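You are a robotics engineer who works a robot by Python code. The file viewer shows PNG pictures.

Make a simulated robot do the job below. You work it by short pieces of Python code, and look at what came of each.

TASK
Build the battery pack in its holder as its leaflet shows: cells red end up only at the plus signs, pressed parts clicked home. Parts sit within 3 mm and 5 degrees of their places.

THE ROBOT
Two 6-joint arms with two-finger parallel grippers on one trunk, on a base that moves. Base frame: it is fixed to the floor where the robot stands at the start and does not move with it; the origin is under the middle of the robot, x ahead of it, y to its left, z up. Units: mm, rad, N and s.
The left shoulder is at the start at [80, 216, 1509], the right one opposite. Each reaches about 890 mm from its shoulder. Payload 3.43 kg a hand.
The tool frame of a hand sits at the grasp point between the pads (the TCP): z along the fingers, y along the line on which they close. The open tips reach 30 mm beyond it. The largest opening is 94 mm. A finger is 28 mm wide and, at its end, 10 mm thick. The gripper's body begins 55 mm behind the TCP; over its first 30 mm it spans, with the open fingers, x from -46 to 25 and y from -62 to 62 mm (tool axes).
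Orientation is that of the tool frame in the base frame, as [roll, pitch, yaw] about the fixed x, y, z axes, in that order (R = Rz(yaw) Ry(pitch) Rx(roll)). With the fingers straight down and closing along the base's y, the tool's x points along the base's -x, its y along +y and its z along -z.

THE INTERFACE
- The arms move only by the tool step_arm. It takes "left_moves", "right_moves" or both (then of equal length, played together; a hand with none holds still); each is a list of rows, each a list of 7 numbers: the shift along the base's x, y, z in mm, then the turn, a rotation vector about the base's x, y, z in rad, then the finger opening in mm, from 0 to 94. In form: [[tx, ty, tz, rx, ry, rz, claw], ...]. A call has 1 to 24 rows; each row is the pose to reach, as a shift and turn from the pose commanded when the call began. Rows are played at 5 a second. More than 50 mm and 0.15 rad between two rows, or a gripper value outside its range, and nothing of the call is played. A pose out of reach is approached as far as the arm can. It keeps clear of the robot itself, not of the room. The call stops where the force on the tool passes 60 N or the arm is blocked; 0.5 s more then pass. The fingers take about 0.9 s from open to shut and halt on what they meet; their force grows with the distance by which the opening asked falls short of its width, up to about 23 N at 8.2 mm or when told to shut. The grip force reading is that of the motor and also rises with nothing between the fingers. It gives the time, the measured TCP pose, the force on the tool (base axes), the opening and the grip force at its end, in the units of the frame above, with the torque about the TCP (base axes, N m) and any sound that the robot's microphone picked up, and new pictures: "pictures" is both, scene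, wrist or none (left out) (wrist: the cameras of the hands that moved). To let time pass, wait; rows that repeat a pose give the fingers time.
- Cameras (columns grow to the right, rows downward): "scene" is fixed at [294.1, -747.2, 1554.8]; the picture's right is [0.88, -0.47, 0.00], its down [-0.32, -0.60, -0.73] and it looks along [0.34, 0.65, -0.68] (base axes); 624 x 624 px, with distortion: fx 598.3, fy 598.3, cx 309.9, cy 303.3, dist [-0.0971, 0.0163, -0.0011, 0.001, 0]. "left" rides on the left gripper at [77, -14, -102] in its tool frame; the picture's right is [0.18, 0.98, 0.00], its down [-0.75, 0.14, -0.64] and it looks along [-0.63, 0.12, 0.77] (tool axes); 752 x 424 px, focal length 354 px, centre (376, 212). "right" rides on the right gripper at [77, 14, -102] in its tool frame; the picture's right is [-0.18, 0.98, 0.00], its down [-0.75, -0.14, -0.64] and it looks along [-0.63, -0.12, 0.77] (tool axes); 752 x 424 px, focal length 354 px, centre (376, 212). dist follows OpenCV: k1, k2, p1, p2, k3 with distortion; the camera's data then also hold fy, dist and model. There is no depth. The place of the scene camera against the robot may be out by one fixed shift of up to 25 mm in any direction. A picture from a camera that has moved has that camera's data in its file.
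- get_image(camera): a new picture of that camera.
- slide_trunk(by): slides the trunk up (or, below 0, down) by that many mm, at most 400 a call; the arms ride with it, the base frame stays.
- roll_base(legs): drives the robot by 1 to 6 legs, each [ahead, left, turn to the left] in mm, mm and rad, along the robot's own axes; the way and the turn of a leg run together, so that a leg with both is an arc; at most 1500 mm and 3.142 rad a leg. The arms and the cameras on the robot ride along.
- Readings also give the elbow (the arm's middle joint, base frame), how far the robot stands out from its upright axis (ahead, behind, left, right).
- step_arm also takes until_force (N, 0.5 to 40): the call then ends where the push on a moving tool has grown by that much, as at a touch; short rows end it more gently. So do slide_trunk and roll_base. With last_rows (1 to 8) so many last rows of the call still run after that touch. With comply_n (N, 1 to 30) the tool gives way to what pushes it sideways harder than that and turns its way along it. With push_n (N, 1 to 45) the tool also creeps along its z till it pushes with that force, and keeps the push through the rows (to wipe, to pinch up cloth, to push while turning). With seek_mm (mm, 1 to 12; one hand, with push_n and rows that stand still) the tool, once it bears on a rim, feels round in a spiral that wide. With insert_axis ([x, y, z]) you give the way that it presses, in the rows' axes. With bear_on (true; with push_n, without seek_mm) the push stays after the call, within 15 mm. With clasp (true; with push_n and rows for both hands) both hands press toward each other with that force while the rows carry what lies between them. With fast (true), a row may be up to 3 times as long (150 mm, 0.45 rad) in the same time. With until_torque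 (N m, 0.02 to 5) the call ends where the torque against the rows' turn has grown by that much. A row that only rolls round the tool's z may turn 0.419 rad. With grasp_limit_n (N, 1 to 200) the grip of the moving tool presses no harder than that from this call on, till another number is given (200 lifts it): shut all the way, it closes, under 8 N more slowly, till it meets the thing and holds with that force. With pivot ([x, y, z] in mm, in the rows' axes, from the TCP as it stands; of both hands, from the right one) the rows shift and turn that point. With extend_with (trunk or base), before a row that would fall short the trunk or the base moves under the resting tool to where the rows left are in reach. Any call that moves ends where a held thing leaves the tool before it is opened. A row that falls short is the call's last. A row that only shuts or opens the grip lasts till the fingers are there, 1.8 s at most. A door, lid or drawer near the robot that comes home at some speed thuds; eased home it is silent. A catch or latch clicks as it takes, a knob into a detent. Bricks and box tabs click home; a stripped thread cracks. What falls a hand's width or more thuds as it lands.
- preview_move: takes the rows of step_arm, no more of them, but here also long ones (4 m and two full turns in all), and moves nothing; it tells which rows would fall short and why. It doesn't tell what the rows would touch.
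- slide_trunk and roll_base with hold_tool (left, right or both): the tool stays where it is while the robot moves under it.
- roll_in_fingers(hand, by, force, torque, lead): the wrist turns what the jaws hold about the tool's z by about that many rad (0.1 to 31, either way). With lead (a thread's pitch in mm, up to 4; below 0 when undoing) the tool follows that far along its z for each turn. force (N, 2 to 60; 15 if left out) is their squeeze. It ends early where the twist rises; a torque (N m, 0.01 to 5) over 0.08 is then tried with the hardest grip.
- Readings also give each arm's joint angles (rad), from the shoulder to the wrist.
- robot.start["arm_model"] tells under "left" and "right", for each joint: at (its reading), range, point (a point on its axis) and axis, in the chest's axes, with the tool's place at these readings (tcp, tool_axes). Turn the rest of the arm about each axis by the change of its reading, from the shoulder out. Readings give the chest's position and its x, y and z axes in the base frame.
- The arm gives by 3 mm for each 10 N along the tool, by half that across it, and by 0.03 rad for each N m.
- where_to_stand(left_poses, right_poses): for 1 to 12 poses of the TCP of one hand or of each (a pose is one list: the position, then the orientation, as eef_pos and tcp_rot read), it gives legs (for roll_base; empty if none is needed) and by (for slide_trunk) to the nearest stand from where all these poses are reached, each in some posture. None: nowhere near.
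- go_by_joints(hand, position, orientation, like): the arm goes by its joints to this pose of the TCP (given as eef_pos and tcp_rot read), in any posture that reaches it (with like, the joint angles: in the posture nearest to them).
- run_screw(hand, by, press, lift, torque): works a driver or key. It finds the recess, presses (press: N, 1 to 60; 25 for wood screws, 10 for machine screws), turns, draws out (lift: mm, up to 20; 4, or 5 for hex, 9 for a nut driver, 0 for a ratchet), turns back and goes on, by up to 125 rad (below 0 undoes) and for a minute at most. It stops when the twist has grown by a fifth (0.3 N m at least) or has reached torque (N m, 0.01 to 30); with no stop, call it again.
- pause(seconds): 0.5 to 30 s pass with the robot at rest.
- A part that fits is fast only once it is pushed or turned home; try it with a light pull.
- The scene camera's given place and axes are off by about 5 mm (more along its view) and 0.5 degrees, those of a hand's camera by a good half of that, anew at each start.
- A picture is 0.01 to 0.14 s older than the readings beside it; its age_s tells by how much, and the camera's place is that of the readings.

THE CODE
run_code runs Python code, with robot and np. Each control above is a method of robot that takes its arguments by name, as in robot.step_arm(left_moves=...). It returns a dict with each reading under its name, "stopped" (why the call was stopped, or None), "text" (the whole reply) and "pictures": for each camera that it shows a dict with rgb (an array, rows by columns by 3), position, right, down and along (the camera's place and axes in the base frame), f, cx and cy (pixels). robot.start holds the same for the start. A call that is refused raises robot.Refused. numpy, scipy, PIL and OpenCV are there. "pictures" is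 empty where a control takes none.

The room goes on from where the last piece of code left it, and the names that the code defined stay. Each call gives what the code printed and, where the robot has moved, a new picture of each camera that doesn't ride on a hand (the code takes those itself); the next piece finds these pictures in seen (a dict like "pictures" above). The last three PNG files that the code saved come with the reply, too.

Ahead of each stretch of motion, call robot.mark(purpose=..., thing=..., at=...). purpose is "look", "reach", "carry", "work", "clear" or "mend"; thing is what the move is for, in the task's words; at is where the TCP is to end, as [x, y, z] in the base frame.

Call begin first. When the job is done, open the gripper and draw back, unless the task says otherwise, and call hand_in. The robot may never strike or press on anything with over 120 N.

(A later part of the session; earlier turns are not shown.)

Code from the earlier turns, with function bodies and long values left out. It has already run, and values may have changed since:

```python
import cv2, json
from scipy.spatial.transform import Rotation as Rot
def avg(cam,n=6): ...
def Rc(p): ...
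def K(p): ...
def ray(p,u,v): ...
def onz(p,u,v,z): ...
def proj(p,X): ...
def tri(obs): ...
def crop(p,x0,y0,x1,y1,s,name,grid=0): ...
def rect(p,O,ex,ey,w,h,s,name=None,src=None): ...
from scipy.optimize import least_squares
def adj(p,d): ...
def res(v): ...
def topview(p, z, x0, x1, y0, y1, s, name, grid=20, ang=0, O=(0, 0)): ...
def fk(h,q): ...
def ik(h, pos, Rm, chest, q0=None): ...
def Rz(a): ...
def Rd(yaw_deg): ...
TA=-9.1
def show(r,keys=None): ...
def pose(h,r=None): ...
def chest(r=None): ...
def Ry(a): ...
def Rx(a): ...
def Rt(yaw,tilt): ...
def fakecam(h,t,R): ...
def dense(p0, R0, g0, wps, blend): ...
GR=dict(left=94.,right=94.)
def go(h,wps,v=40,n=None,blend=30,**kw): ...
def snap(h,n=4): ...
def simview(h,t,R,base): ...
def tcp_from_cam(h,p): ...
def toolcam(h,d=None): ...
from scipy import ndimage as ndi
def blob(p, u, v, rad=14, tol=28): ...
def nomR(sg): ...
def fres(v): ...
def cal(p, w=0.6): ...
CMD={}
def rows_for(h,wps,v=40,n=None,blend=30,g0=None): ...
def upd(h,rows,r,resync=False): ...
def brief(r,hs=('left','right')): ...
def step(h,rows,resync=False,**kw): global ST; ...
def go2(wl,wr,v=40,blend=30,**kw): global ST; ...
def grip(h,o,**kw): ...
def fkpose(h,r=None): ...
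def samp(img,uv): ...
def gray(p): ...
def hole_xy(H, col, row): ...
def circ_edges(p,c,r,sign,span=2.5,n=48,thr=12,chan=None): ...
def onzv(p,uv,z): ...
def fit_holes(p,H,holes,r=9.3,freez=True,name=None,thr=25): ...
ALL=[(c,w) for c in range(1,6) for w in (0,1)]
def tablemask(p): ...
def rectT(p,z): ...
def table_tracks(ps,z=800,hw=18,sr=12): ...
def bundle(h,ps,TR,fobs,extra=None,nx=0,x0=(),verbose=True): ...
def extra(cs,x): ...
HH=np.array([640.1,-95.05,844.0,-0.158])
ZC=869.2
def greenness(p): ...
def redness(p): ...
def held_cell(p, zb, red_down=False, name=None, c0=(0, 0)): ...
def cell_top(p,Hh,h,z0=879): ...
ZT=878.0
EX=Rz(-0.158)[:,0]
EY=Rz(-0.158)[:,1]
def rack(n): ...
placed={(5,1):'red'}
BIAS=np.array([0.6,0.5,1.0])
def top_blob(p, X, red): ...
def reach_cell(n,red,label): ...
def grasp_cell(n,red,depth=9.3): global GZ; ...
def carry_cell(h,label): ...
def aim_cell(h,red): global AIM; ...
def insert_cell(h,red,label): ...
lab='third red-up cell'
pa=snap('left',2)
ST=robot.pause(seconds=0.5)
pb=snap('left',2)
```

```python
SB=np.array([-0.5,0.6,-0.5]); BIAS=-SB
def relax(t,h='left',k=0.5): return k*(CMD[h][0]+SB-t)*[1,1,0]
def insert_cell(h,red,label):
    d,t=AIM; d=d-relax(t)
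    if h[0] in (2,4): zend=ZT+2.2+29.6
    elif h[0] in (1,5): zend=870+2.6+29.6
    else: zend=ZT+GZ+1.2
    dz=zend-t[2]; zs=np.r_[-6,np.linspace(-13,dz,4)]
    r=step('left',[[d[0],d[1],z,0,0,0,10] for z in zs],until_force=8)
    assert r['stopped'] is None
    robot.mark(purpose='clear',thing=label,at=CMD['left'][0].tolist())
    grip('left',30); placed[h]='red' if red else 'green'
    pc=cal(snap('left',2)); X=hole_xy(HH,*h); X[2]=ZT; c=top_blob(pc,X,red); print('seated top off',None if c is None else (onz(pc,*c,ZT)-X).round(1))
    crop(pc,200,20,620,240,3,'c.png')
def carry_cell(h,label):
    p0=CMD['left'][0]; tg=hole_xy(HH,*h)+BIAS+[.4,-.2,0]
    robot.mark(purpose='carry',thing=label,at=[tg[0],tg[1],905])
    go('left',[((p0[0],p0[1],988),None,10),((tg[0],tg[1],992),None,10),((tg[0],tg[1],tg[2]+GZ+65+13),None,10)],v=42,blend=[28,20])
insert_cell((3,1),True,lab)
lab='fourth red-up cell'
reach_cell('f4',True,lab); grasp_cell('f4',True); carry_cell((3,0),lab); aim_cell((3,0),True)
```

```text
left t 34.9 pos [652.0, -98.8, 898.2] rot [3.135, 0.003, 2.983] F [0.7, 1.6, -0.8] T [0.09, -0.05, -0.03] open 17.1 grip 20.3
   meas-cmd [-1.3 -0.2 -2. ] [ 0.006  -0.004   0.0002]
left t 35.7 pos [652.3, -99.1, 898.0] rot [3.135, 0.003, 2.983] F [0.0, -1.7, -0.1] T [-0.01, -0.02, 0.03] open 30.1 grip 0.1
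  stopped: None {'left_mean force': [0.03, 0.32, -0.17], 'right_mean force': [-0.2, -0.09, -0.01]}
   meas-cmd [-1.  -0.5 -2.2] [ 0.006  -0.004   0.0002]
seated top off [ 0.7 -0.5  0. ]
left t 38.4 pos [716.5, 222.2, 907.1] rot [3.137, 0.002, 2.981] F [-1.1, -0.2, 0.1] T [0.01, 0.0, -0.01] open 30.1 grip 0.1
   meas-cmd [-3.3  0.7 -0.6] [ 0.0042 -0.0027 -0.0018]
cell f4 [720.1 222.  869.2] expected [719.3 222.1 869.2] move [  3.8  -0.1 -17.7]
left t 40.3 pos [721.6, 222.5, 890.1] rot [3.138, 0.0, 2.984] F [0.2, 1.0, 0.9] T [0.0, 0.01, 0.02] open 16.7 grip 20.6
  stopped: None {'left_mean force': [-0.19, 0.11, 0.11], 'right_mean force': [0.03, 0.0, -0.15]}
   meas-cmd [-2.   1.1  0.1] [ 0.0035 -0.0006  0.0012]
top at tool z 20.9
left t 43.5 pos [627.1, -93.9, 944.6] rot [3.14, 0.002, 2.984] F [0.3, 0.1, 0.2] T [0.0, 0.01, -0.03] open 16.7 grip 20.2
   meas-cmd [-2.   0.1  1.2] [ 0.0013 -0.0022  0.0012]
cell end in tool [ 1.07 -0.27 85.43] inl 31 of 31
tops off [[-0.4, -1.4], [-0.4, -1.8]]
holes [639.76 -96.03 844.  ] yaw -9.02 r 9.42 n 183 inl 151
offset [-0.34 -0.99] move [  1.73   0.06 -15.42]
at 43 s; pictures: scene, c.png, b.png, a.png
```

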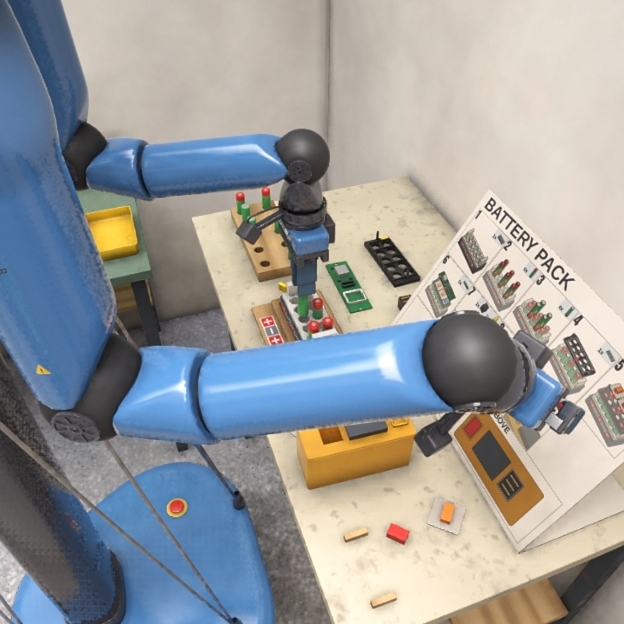

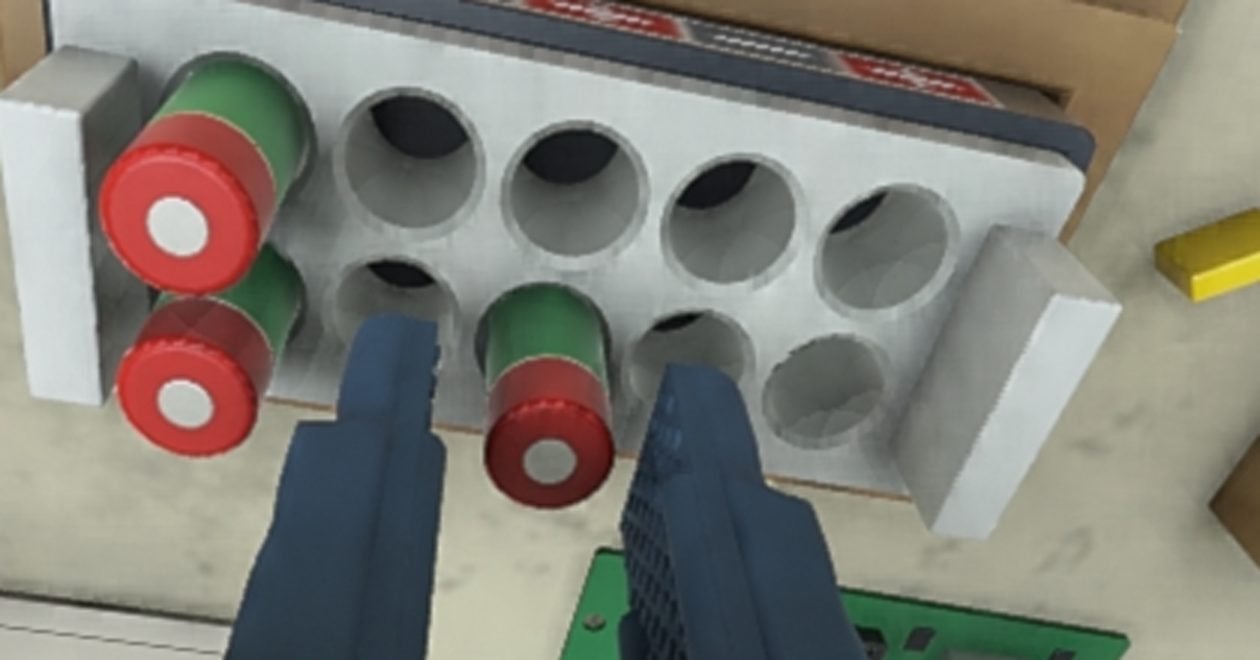

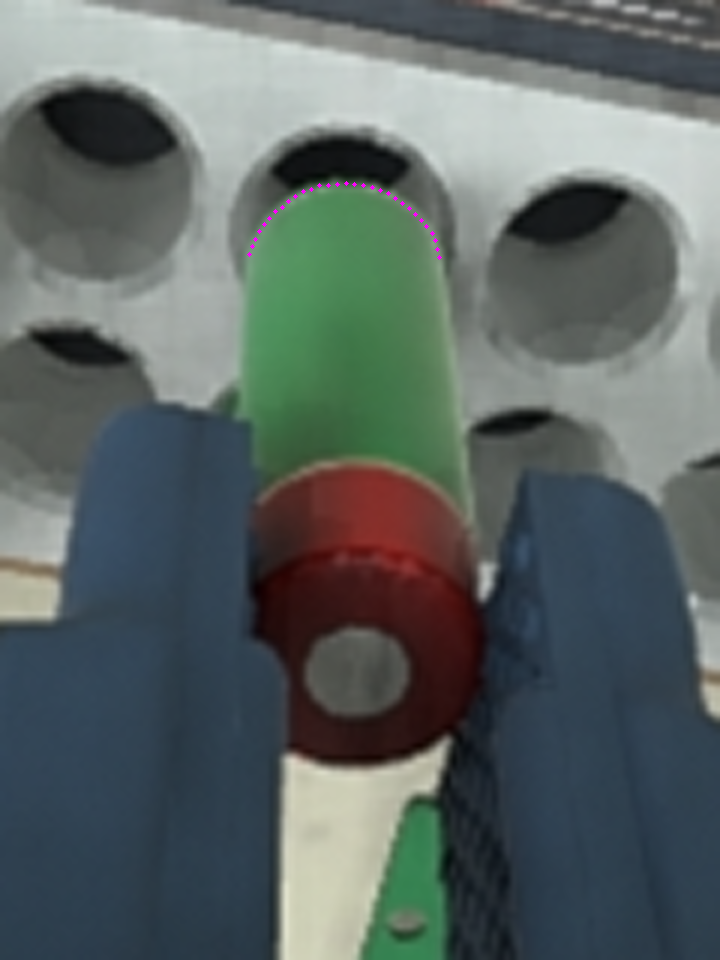

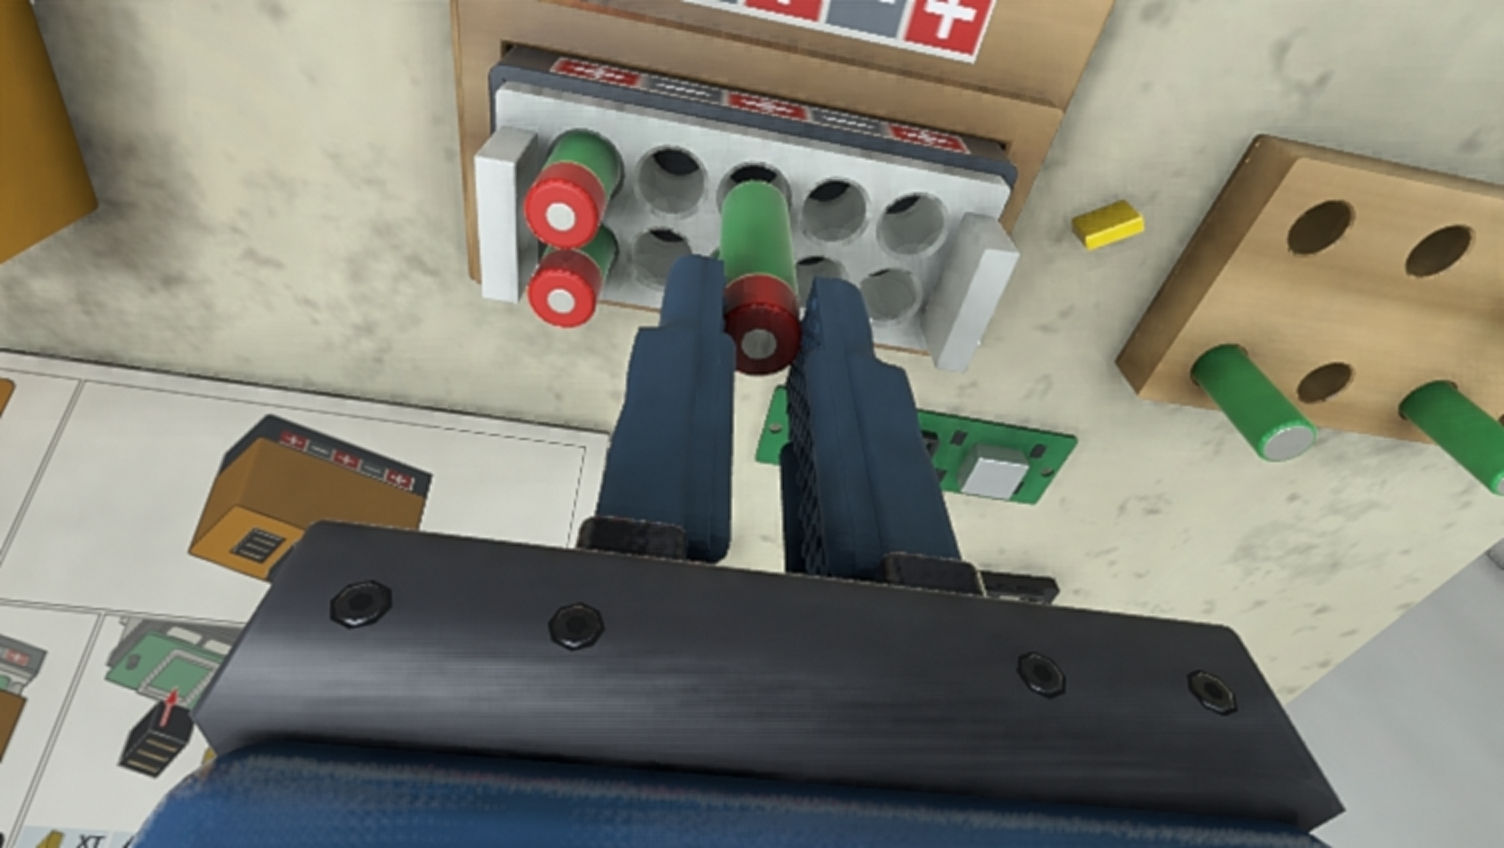

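```python
SB=np.zeros(3); BIAS=np.zeros(3)
def upd(h,rows,r,resync=False,k=0.5):
    p,R=CMD[h]; p=p+rows[-1,:3]; R=Rot.from_rotvec(rows[-1,3:6]).as_matrix()@R; GR[h]=float(rows[-1,6])
    t,Rm=pose(h,r); rv=Rot.from_matrix(Rm@R.T).as_rotvec()
    print('   meas-cmd',(t-p).round(1),rv.round(4))
    if r['stopped'] or resync: k=1
    CMD[h]=(p+k*(t-p),Rot.from_rotvec(k*rv).as_matrix()@R)
t,Rm=pose('left'); CMD['left']=(.5*(CMD['left'][0]+[-.8,.5,-.3]+t),Rm)
def reach_cell(n,red,label):
    X=rack(n); p0=CMD['left'][0]; hov=X+[0.5,-.3,38]
    robot.mark(purpose='reach',thing=label,at=(X+[0,0,20.5]).tolist())
    go('left',[((p0[0],p0[1],938),None,30),((hov[0],hov[1],932),Rd(TA),30),(hov,None,30)],v=42,blend=[18,22])
def grasp_cell(n,red,depth=9.3):
    global GZ
    p=cal(snap('left',2)); t,R=p['tcpb']; c=top_blob(p,rack(n),red)
    if c is None: crop(p,0,0,752,424,2,'a.png'); raise RuntimeError('cell not found')
    X=onz(p,*c,ZC); d=X+[0,0,29.6-depth]-t-relax(t); print('cell',n,X.round(1),'expected',rack(n).round(1),'move',d.round(1))
    assert np.linalg.norm(d[:2])<5
    step('left',[[d[0],d[1],d[2]*.55,0,0,0,30],[*d,0,0,0,30],[*d,0,0,0,10]]+[[*d,0,0,0,10]]*2)
    assert 15<ST['left_opening']<18.5 and ST['left_gripper_force']>12
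    p=cal(snap('left',2)); t,R=p['tcpb']; GZ=t[2]-ZC; print('top at tool z',round(GZ,1))
HH[:2]=[640.0,-95.4]; HH[3]=np.radians(-9.0)
insert_cell((3,0),True,lab)
lab='fifth red-up cell'
reach_cell('f5',True,lab); grasp_cell('f5',True); carry_cell((1,1),lab); aim_cell((1,1),True)
```

```text
left t 45.5 pos [629.6, -94.2, 898.5] rot [3.137, 0.002, 2.984] F [0.2, 2.0, 2.0] T [0.13, -0.03, 0.03] open 16.7 grip 20.3
   meas-cmd [ 0.4 -0.3 -0.6] [ 0.003  -0.0005  0.    ]
left t 46.4 pos [629.7, -94.3, 896.5] rot [3.14, 0.002, 2.984] F [-0.5, 0.3, -0.8] T [0.04, 0.01, 0.0] open 29.7 grip 0.1
  stopped: None {'left_mean force': [0.44, 0.38, 1.17], 'right_mean force': [0.14, 0.11, 0.13]}
   meas-cmd [ 0.3 -0.2 -2.3] [-0.0015  0.0002 -0.    ]
seated top off [ 0.5 -0.4  0. ]
left t 49.3 pos [728.4, 266.6, 908.6] rot [3.141, 0.002, 2.981] F [-0.2, 0.6, 0.5] T [-0.03, -0.01, -0.05] open 29.7 grip 0.0
   meas-cmd [ 1.3 -0.6  1.4] [ 0.0003 -0.0021 -0.0018]
cell f5 [727.6 267.2 869.2] expected [726.6 267.5 869.2] move [ -0.5   0.5 -19.1]
left t 51.1 pos [727.8, 266.1, 889.7] rot [3.139, 0.002, 2.981] F [-0.7, 0.2, 1.3] T [0.04, 0.0, 0.02] open 17.1 grip 19.7
  stopped: None {'left_mean force': [-0.42, 0.29, 0.31], 'right_mean force': [0.02, -0.08, 0.28]}
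   meas-cmd [ 0.6 -1.3  0.9] [ 0.0021 -0.0014 -0.0009]
top at tool z 21.2
left t 54.0 pos [658.7, -47.0, 943.9] rot [3.141, 0.0, 2.981] F [1.1, -1.1, 0.5] T [-0.04, -0.02, -0.01] open 17.1 grip 20.2
   meas-cmd [-1.1  3.1  0.7] [-0.0006  0.0016 -0.0004]
cell end in tool [5.00e-02 5.80e-01 8.57e+01] inl 31 of 31
tops off [[-2.0, 1.3], [-1.7, 0.9], [-1.4, 0.3]]
holes [638.47 -95.07 844.  ] yaw -9.43 r 9.23 n 200 inl 134
offset [-1.19  0.18] move [ -0.31  -3.14 -14.54]
at 54 s; pictures: scene, c.png, b.png, a.png
```

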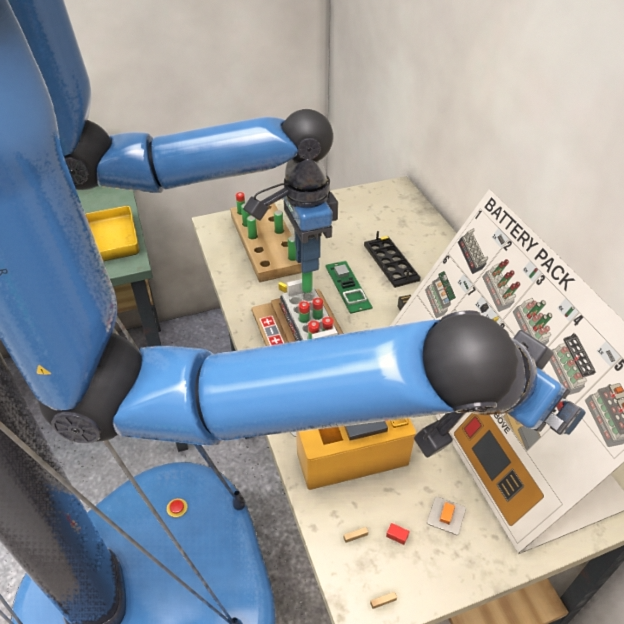

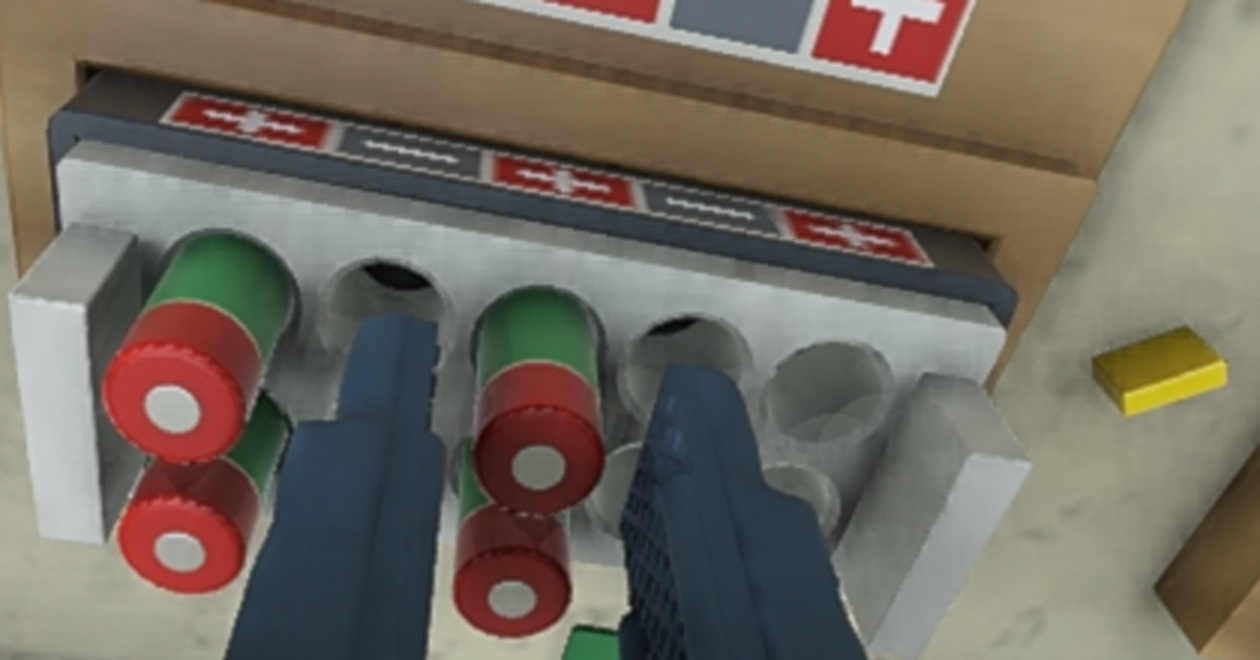

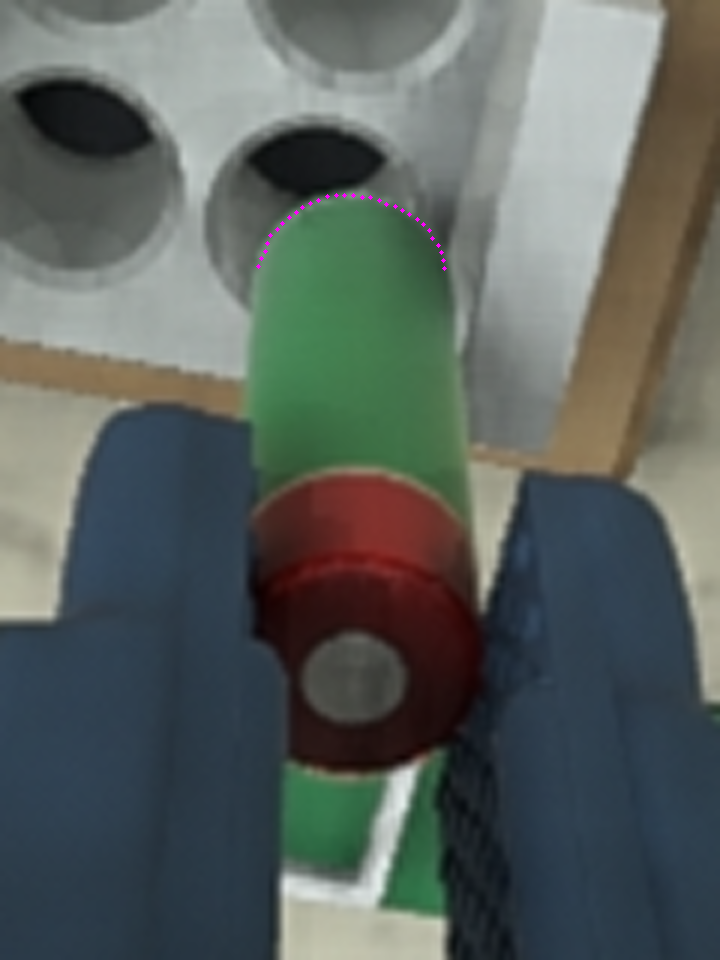

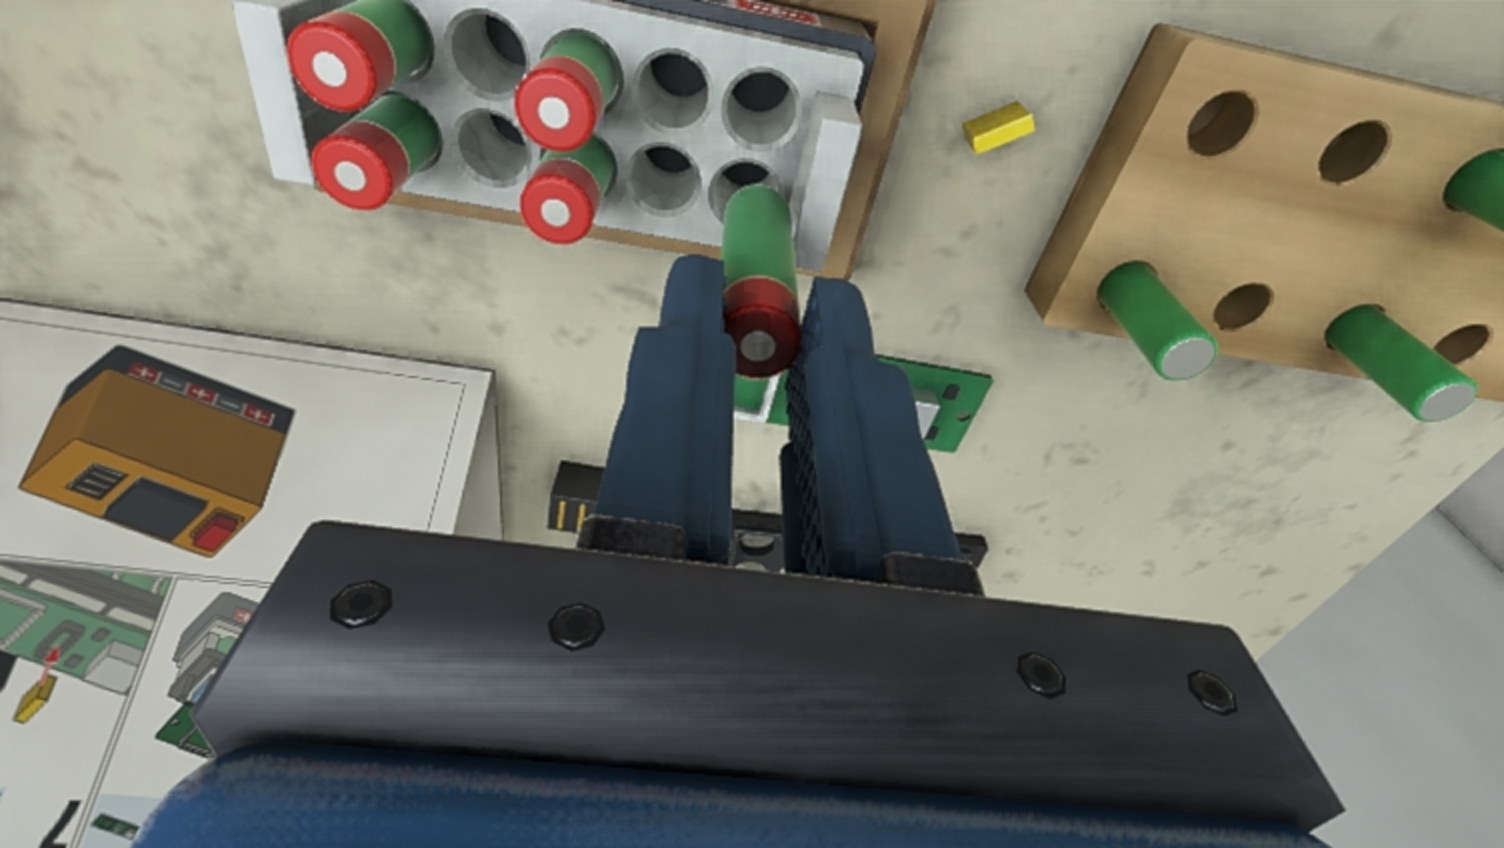

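```python
def carry_cell(h,label):
    p0=CMD['left'][0]; tg=hole_xy(HH,*h)+[1.0,-1.3,0]
    robot.mark(purpose='carry',thing=label,at=[tg[0],tg[1],905])
    go('left',[((p0[0],p0[1],988),None,10),((tg[0],tg[1],992),None,10),((tg[0],tg[1],tg[2]+GZ+65+13),None,10)],v=42,blend=[28,20])
insert_cell((1,1),True,lab)
lab='sixth red-up cell'
reach_cell('n5',True,lab); grasp_cell('n5',True); carry_cell((1,0),lab); aim_cell((1,0),True)
```

```text
left t 56.1 pos [658.7, -50.0, 900.3] rot [3.137, 0.005, 2.984] F [1.9, 1.2, -0.3] T [0.09, -0.1, -0.01] open 17.1 grip 20.3
   meas-cmd [ 0.2  1.  -1.2] [ 0.0029 -0.0048  0.0028]
left t 56.9 pos [658.5, -50.9, 901.2] rot [-3.141, -0.005, 2.982] F [-0.1, 0.5, 1.4] T [0.04, -0.03, -0.02] open 30.2 grip 0.1
  stopped: None {'left_mean force': [1.04, 0.54, 2.05], 'right_mean force': [-0.09, -0.22, -0.08]}
   meas-cmd [-0.1 -0.4  0.3] [-0.0021  0.0083 -0.0006]
seated top off [1.5 0.  0. ]
left t 59.6 pos [672.2, 276.0, 906.5] rot [-3.141, -0.003, 2.982] F [-0.4, 0.1, 0.1] T [0.02, 0.02, 0.0] open 29.9 grip 0.0
   meas-cmd [ 0.4 -0.  -0.7] [-0.0001  0.0031 -0.0008]
cell n5 [672.3 276.6 869.2] expected [671.3 276.3 869.2] move [  0.2   0.7 -17.4]
left t 61.5 pos [672.5, 275.7, 888.9] rot [-3.141, -0.003, 2.982] F [-0.2, 0.0, -1.1] T [-0.02, 0.04, -0.02] open 17.0 grip 20.6
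  stopped: None {'left_mean force': [0.18, -0.02, 0.44], 'right_mean force': [-0.13, -0.14, -0.05]}
   meas-cmd [ 0.3 -1.  -0.5] [-0.0001  0.0015 -0.0004]
top at tool z 19.3
left t 64.5 pos [637.5, -49.0, 941.5] rot [-3.141, -0.003, 2.982] F [-0.4, 0.3, -0.8] T [-0.01, 0.0, 0.02] open 17.0 grip 20.7
   meas-cmd [ 0.8 -1.6  0.2] [-0.      0.0008 -0.0002]
cell end in tool [-0.14  0.15 83.81] inl 31 of 31
tops off [[-0.1, -2.4], [0.3, -1.9], [0.2, -2.5]]
holes [640.11 -97.36 844.  ] yaw -9.16 r 9.39 n 130 inl 118
offset [ 0.25 -1.95] move [ -1.29   0.52 -14.  ]
at 65 s; pictures: scene, c.png, b.png, a.png
```

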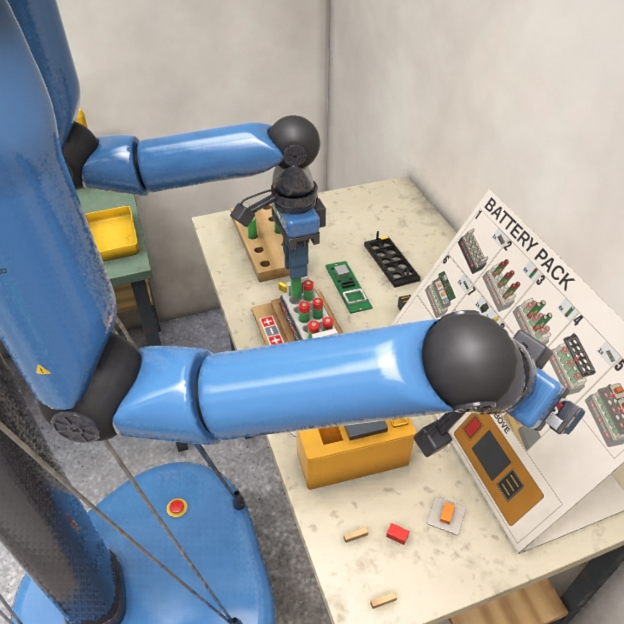

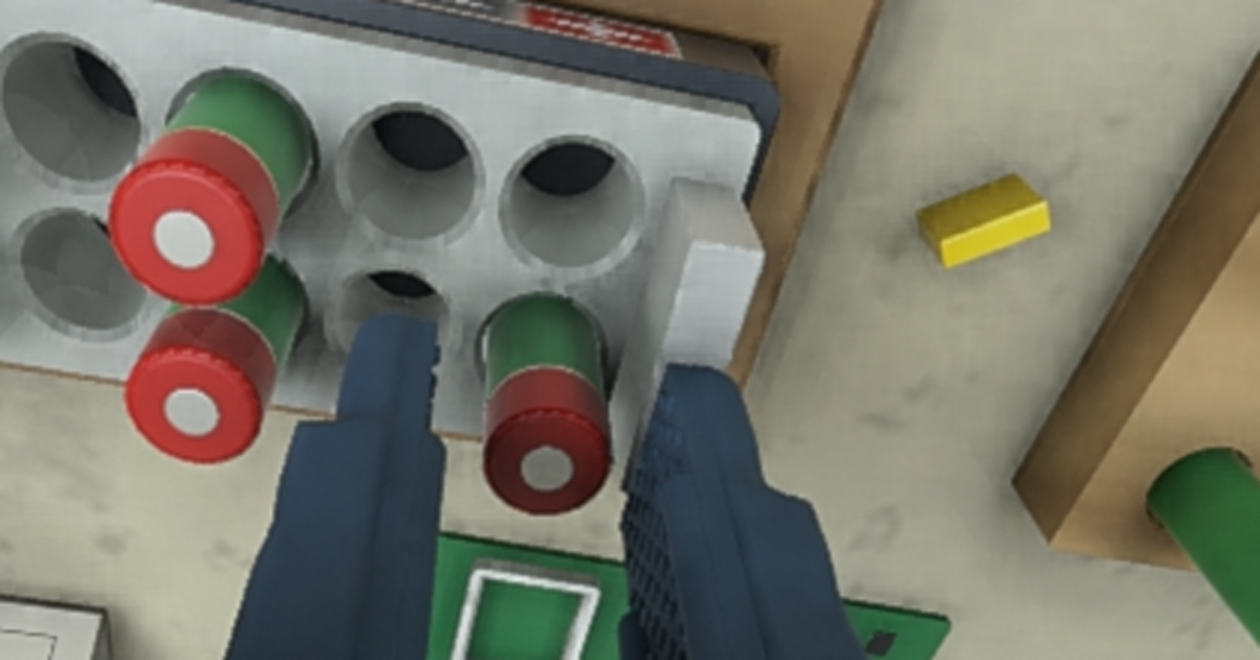

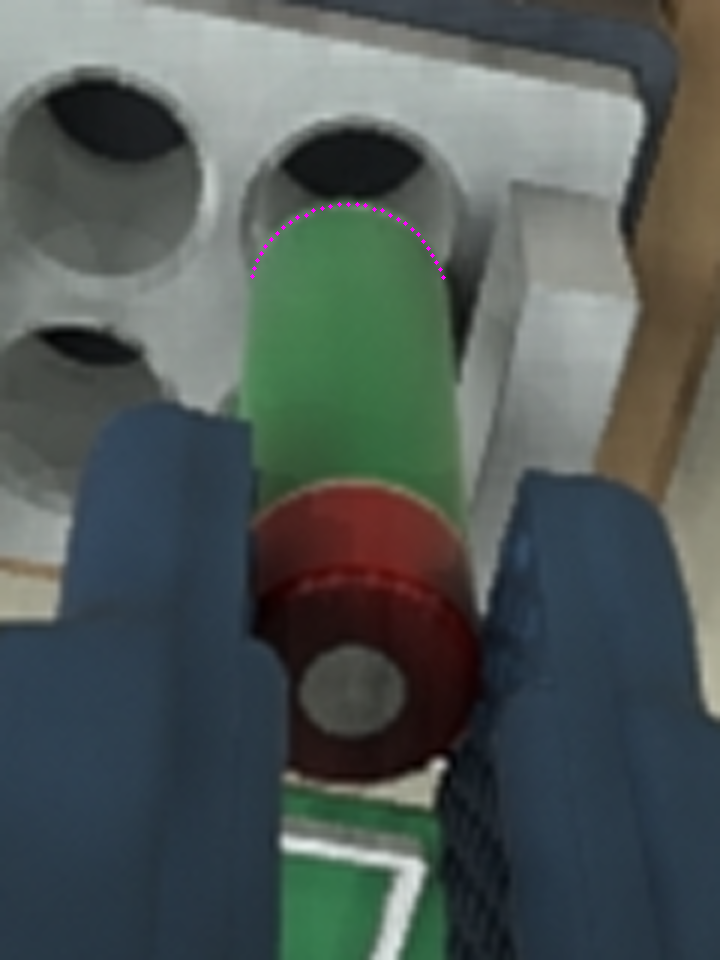

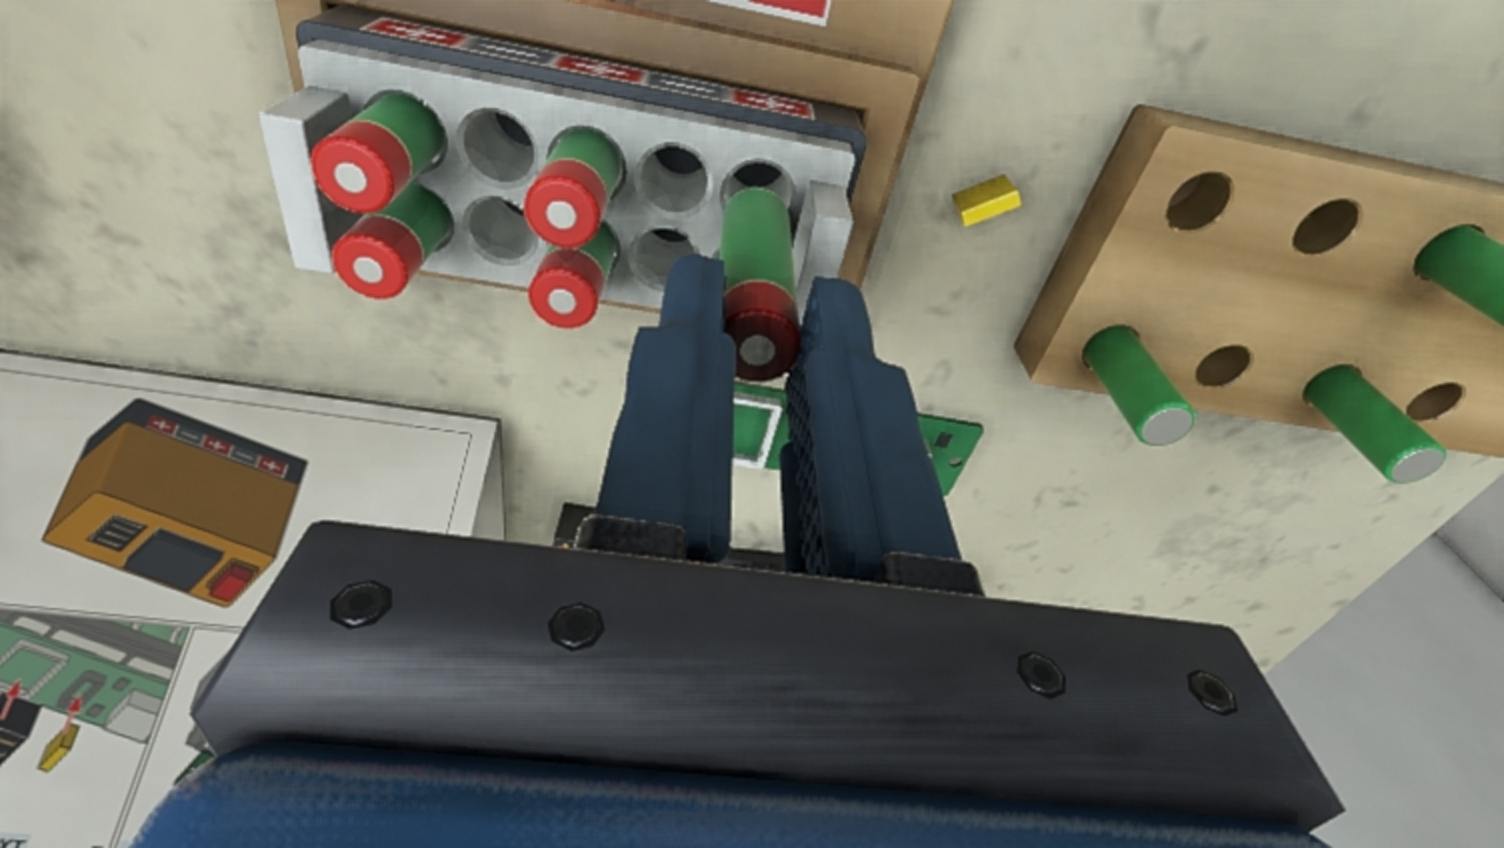

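```python
def insert_cell(h,red,label):
    d,t=AIM; d=d+[-.2,0,0]
    if h[0] in (2,4): zend=ZT+3.4+29.6
    else: zend=870+3.8+29.6
    dz=zend-t[2]; zs=np.r_[-6,np.linspace(-13,dz,4)]
    r=step('left',[[d[0],d[1],z,0,0,0,10] for z in zs],until_force=8)
    assert r['stopped'] is None
    robot.mark(purpose='clear',thing=label,at=CMD['left'][0].tolist())
    grip('left',30); placed[h]='red' if red else 'green'
    pc=cal(snap('left',2)); X=hole_xy(HH,*h); X[2]=ZT; c=top_blob(pc,X,red); print('seated top off',None if c is None else (onz(pc,*c,ZT)-X).round(1))
    crop(pc,200,20,620,240,3,'c.png')
insert_cell((1,0),True,lab)
lab='first red-down cell'
reach_cell('f1',False,lab); grasp_cell('f1',False,8.5); carry_cell((4,1),lab); aim_cell((4,1),False)
```

```text
left t 66.4 pos [634.9, -45.5, 903.0] rot [-3.14, 0.001, 2.983] F [1.4, -0.4, -0.3] T [-0.04, -0.06, 0.0] open 17.0 grip 20.7
   meas-cmd [-0.7  2.2  0. ] [-0.0016 -0.0034  0.0009]
left t 67.4 pos [634.4, -45.5, 902.1] rot [-3.14, 0.001, 2.983] F [-0.4, 1.1, 0.5] T [0.0, 0.0, 0.01] open 30.0 grip 0.1
  stopped: None {'left_mean force': [1.18, -0.3, -0.07], 'right_mean force': [-0.08, -0.08, 0.0]}
   meas-cmd [-0.8  1.1 -0.9] [-0.0008 -0.0017  0.0005]
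seated top off [1.2 0.  0. ]
left t 69.2 pos [697.8, 86.3, 907.6] rot [-3.139, -0.001, 2.983] F [-0.6, 0.6, 0.5] T [0.02, -0.02, 0.05] open 30.0 grip 0.0
   meas-cmd [-0.3  0.8  0.4] [-0.0024  0.0014  0.0002]
Traceback (most recent call last):
  File "code30", line 15, in <module>
    reach_cell('f1',False,lab); grasp_cell('f1',False,8.5); carry_cell((4,1),lab); aim_cell((4,1),False)
                                ~~~~~~~~~~^^^^^^^^^^^^^^^^
  File "code28", line 17, in grasp_cell
    if c is None: crop(p,0,0,752,424,2,'a.png'); raise RuntimeError('cell not found')
                                                 ^^^^^^^^^^^^^^^^^^^^^^^^^^^^^^^^^^^^
RuntimeError: cell not found
at 69 s; pictures: scene, c.png, a.png
```

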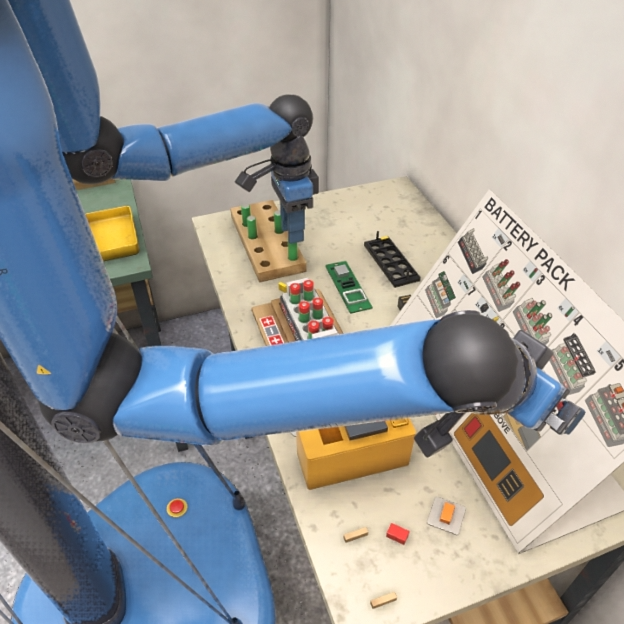

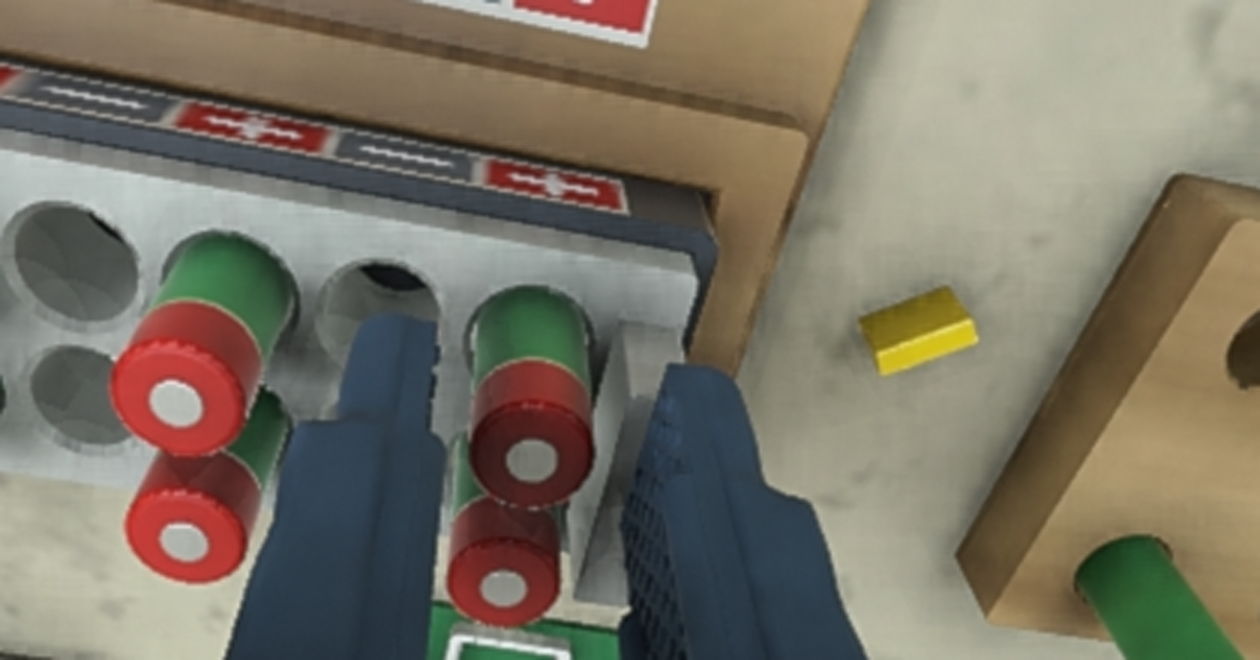

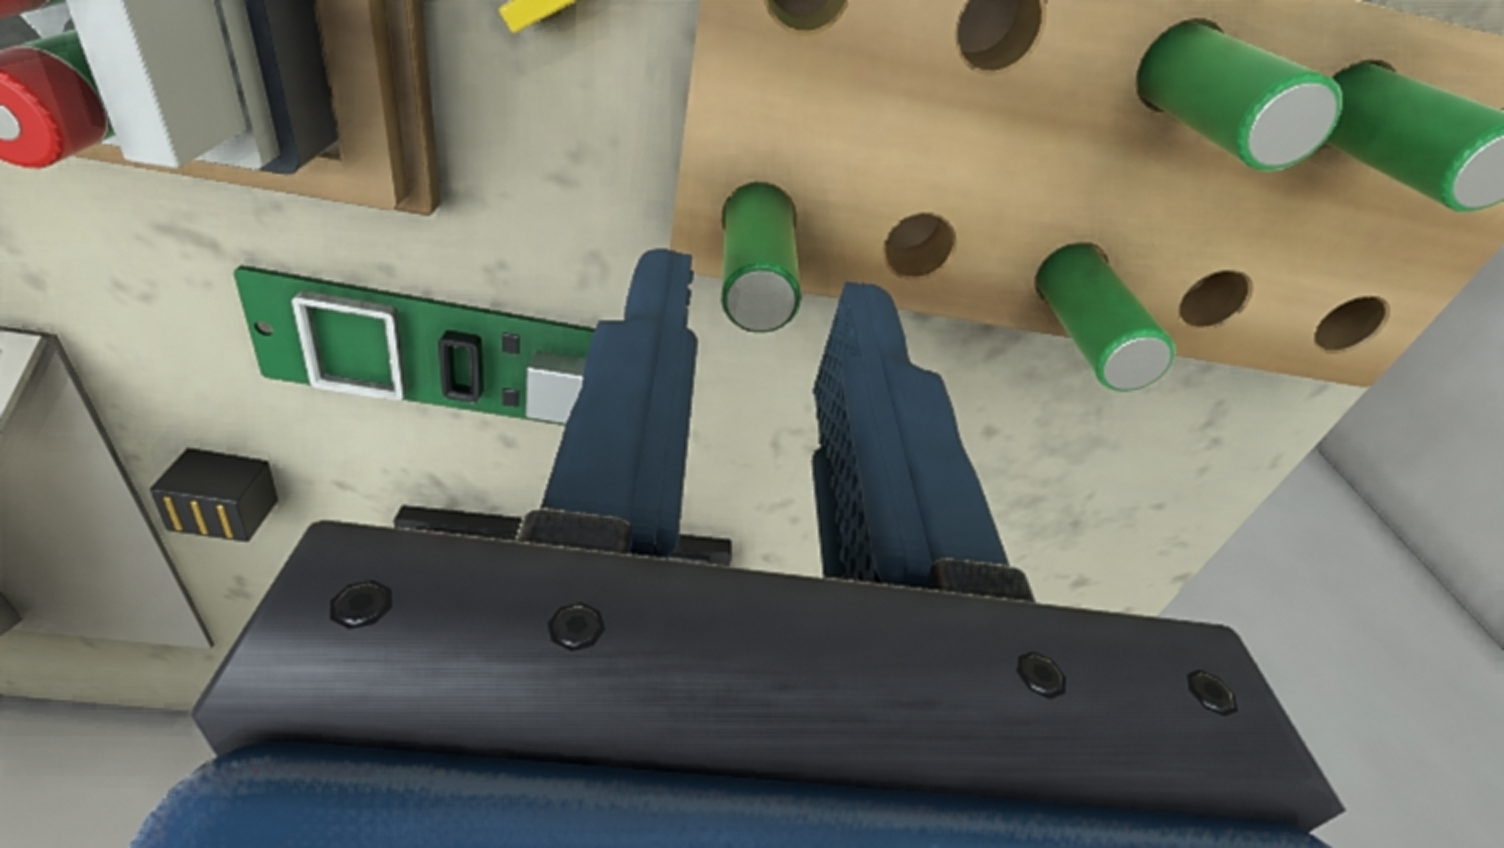

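```python
Lf1=snap('left',4)
top_blob_red=top_blob
def top_blob(p,X,red):
    if red: return top_blob_red(p,X,red)
    ch=greenness(p); c=np.array(X,float); r=7.6
    for span in (3.5,1.2):
        e=circ_edges(p,c,r,1,span,thr=6,chan=ch)
        if len(e)<20: return None
        Q=onzv(p,e,c[2])[:,:2]; s=least_squares(lambda x:np.linalg.norm(Q-x[:2],axis=1)-x[2],[c[0],c[1],r],loss='cauchy',f_scale=.2); c[:2]=s.x[:2]; r=s.x[2]
    if not 6.8<r<8.5 or (abs(s.fun)<.4).sum()<20: return None
    return proj(p,c)[0]
pc=cal(Lf1); print(top_blob(pc,rack('f1'),False),top_blob(pc,rack('f3'),False))
grasp_cell('f1',False,8.5); carry_cell((4,1),lab); aim_cell((4,1),False)
```

```text
[380.17142054 149.86996265] [567.79044328 181.08900806]
cell f1 [697.1  86.6 869.2] expected [697.6  85.8 869.2] move [ -0.9   0.8 -17.6]
left t 71.4 pos [697.2, 84.5, 890.8] rot [-3.14, 0.001, 2.983] F [0.7, 0.7, -0.1] T [-0.06, -0.04, 0.0] open 17.3 grip 19.7
  stopped: None {'left_mean force': [0.2, -0.03, -0.02], 'right_mean force': [-0.09, -0.06, 0.13]}
   meas-cmd [ 0.1 -2.2  1. ] [-0.0005 -0.0014  0.0001]
top at tool z 21.5
left t 73.7 pos [647.2, -120.6, 945.7] rot [-3.139, -0.001, 2.983] F [-0.4, -0.5, -0.2] T [-0.01, 0.02, -0.03] open 17.3 grip 20.0
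   meas-cmd [-1.9  1.7  2.2] [-0.0009  0.0014  0.0001]
cell end in tool [-0.19  1.39 86.01] inl 31 of 31
tops off [[-0.7, -0.3], [-0.6, -0.7], [-0.4, -0.0], [-0.4, -0.7], [-0.2, 0.1], [-0.1, -0.0]]
holes [639.58 -95.73 844.  ] yaw -8.97 r 9.35 n 98 inl 90
offset [-0.41 -0.3 ] move [  0.69  -0.92 -15.88]
at 74 s; pictures: scene, b.png, a.png
```

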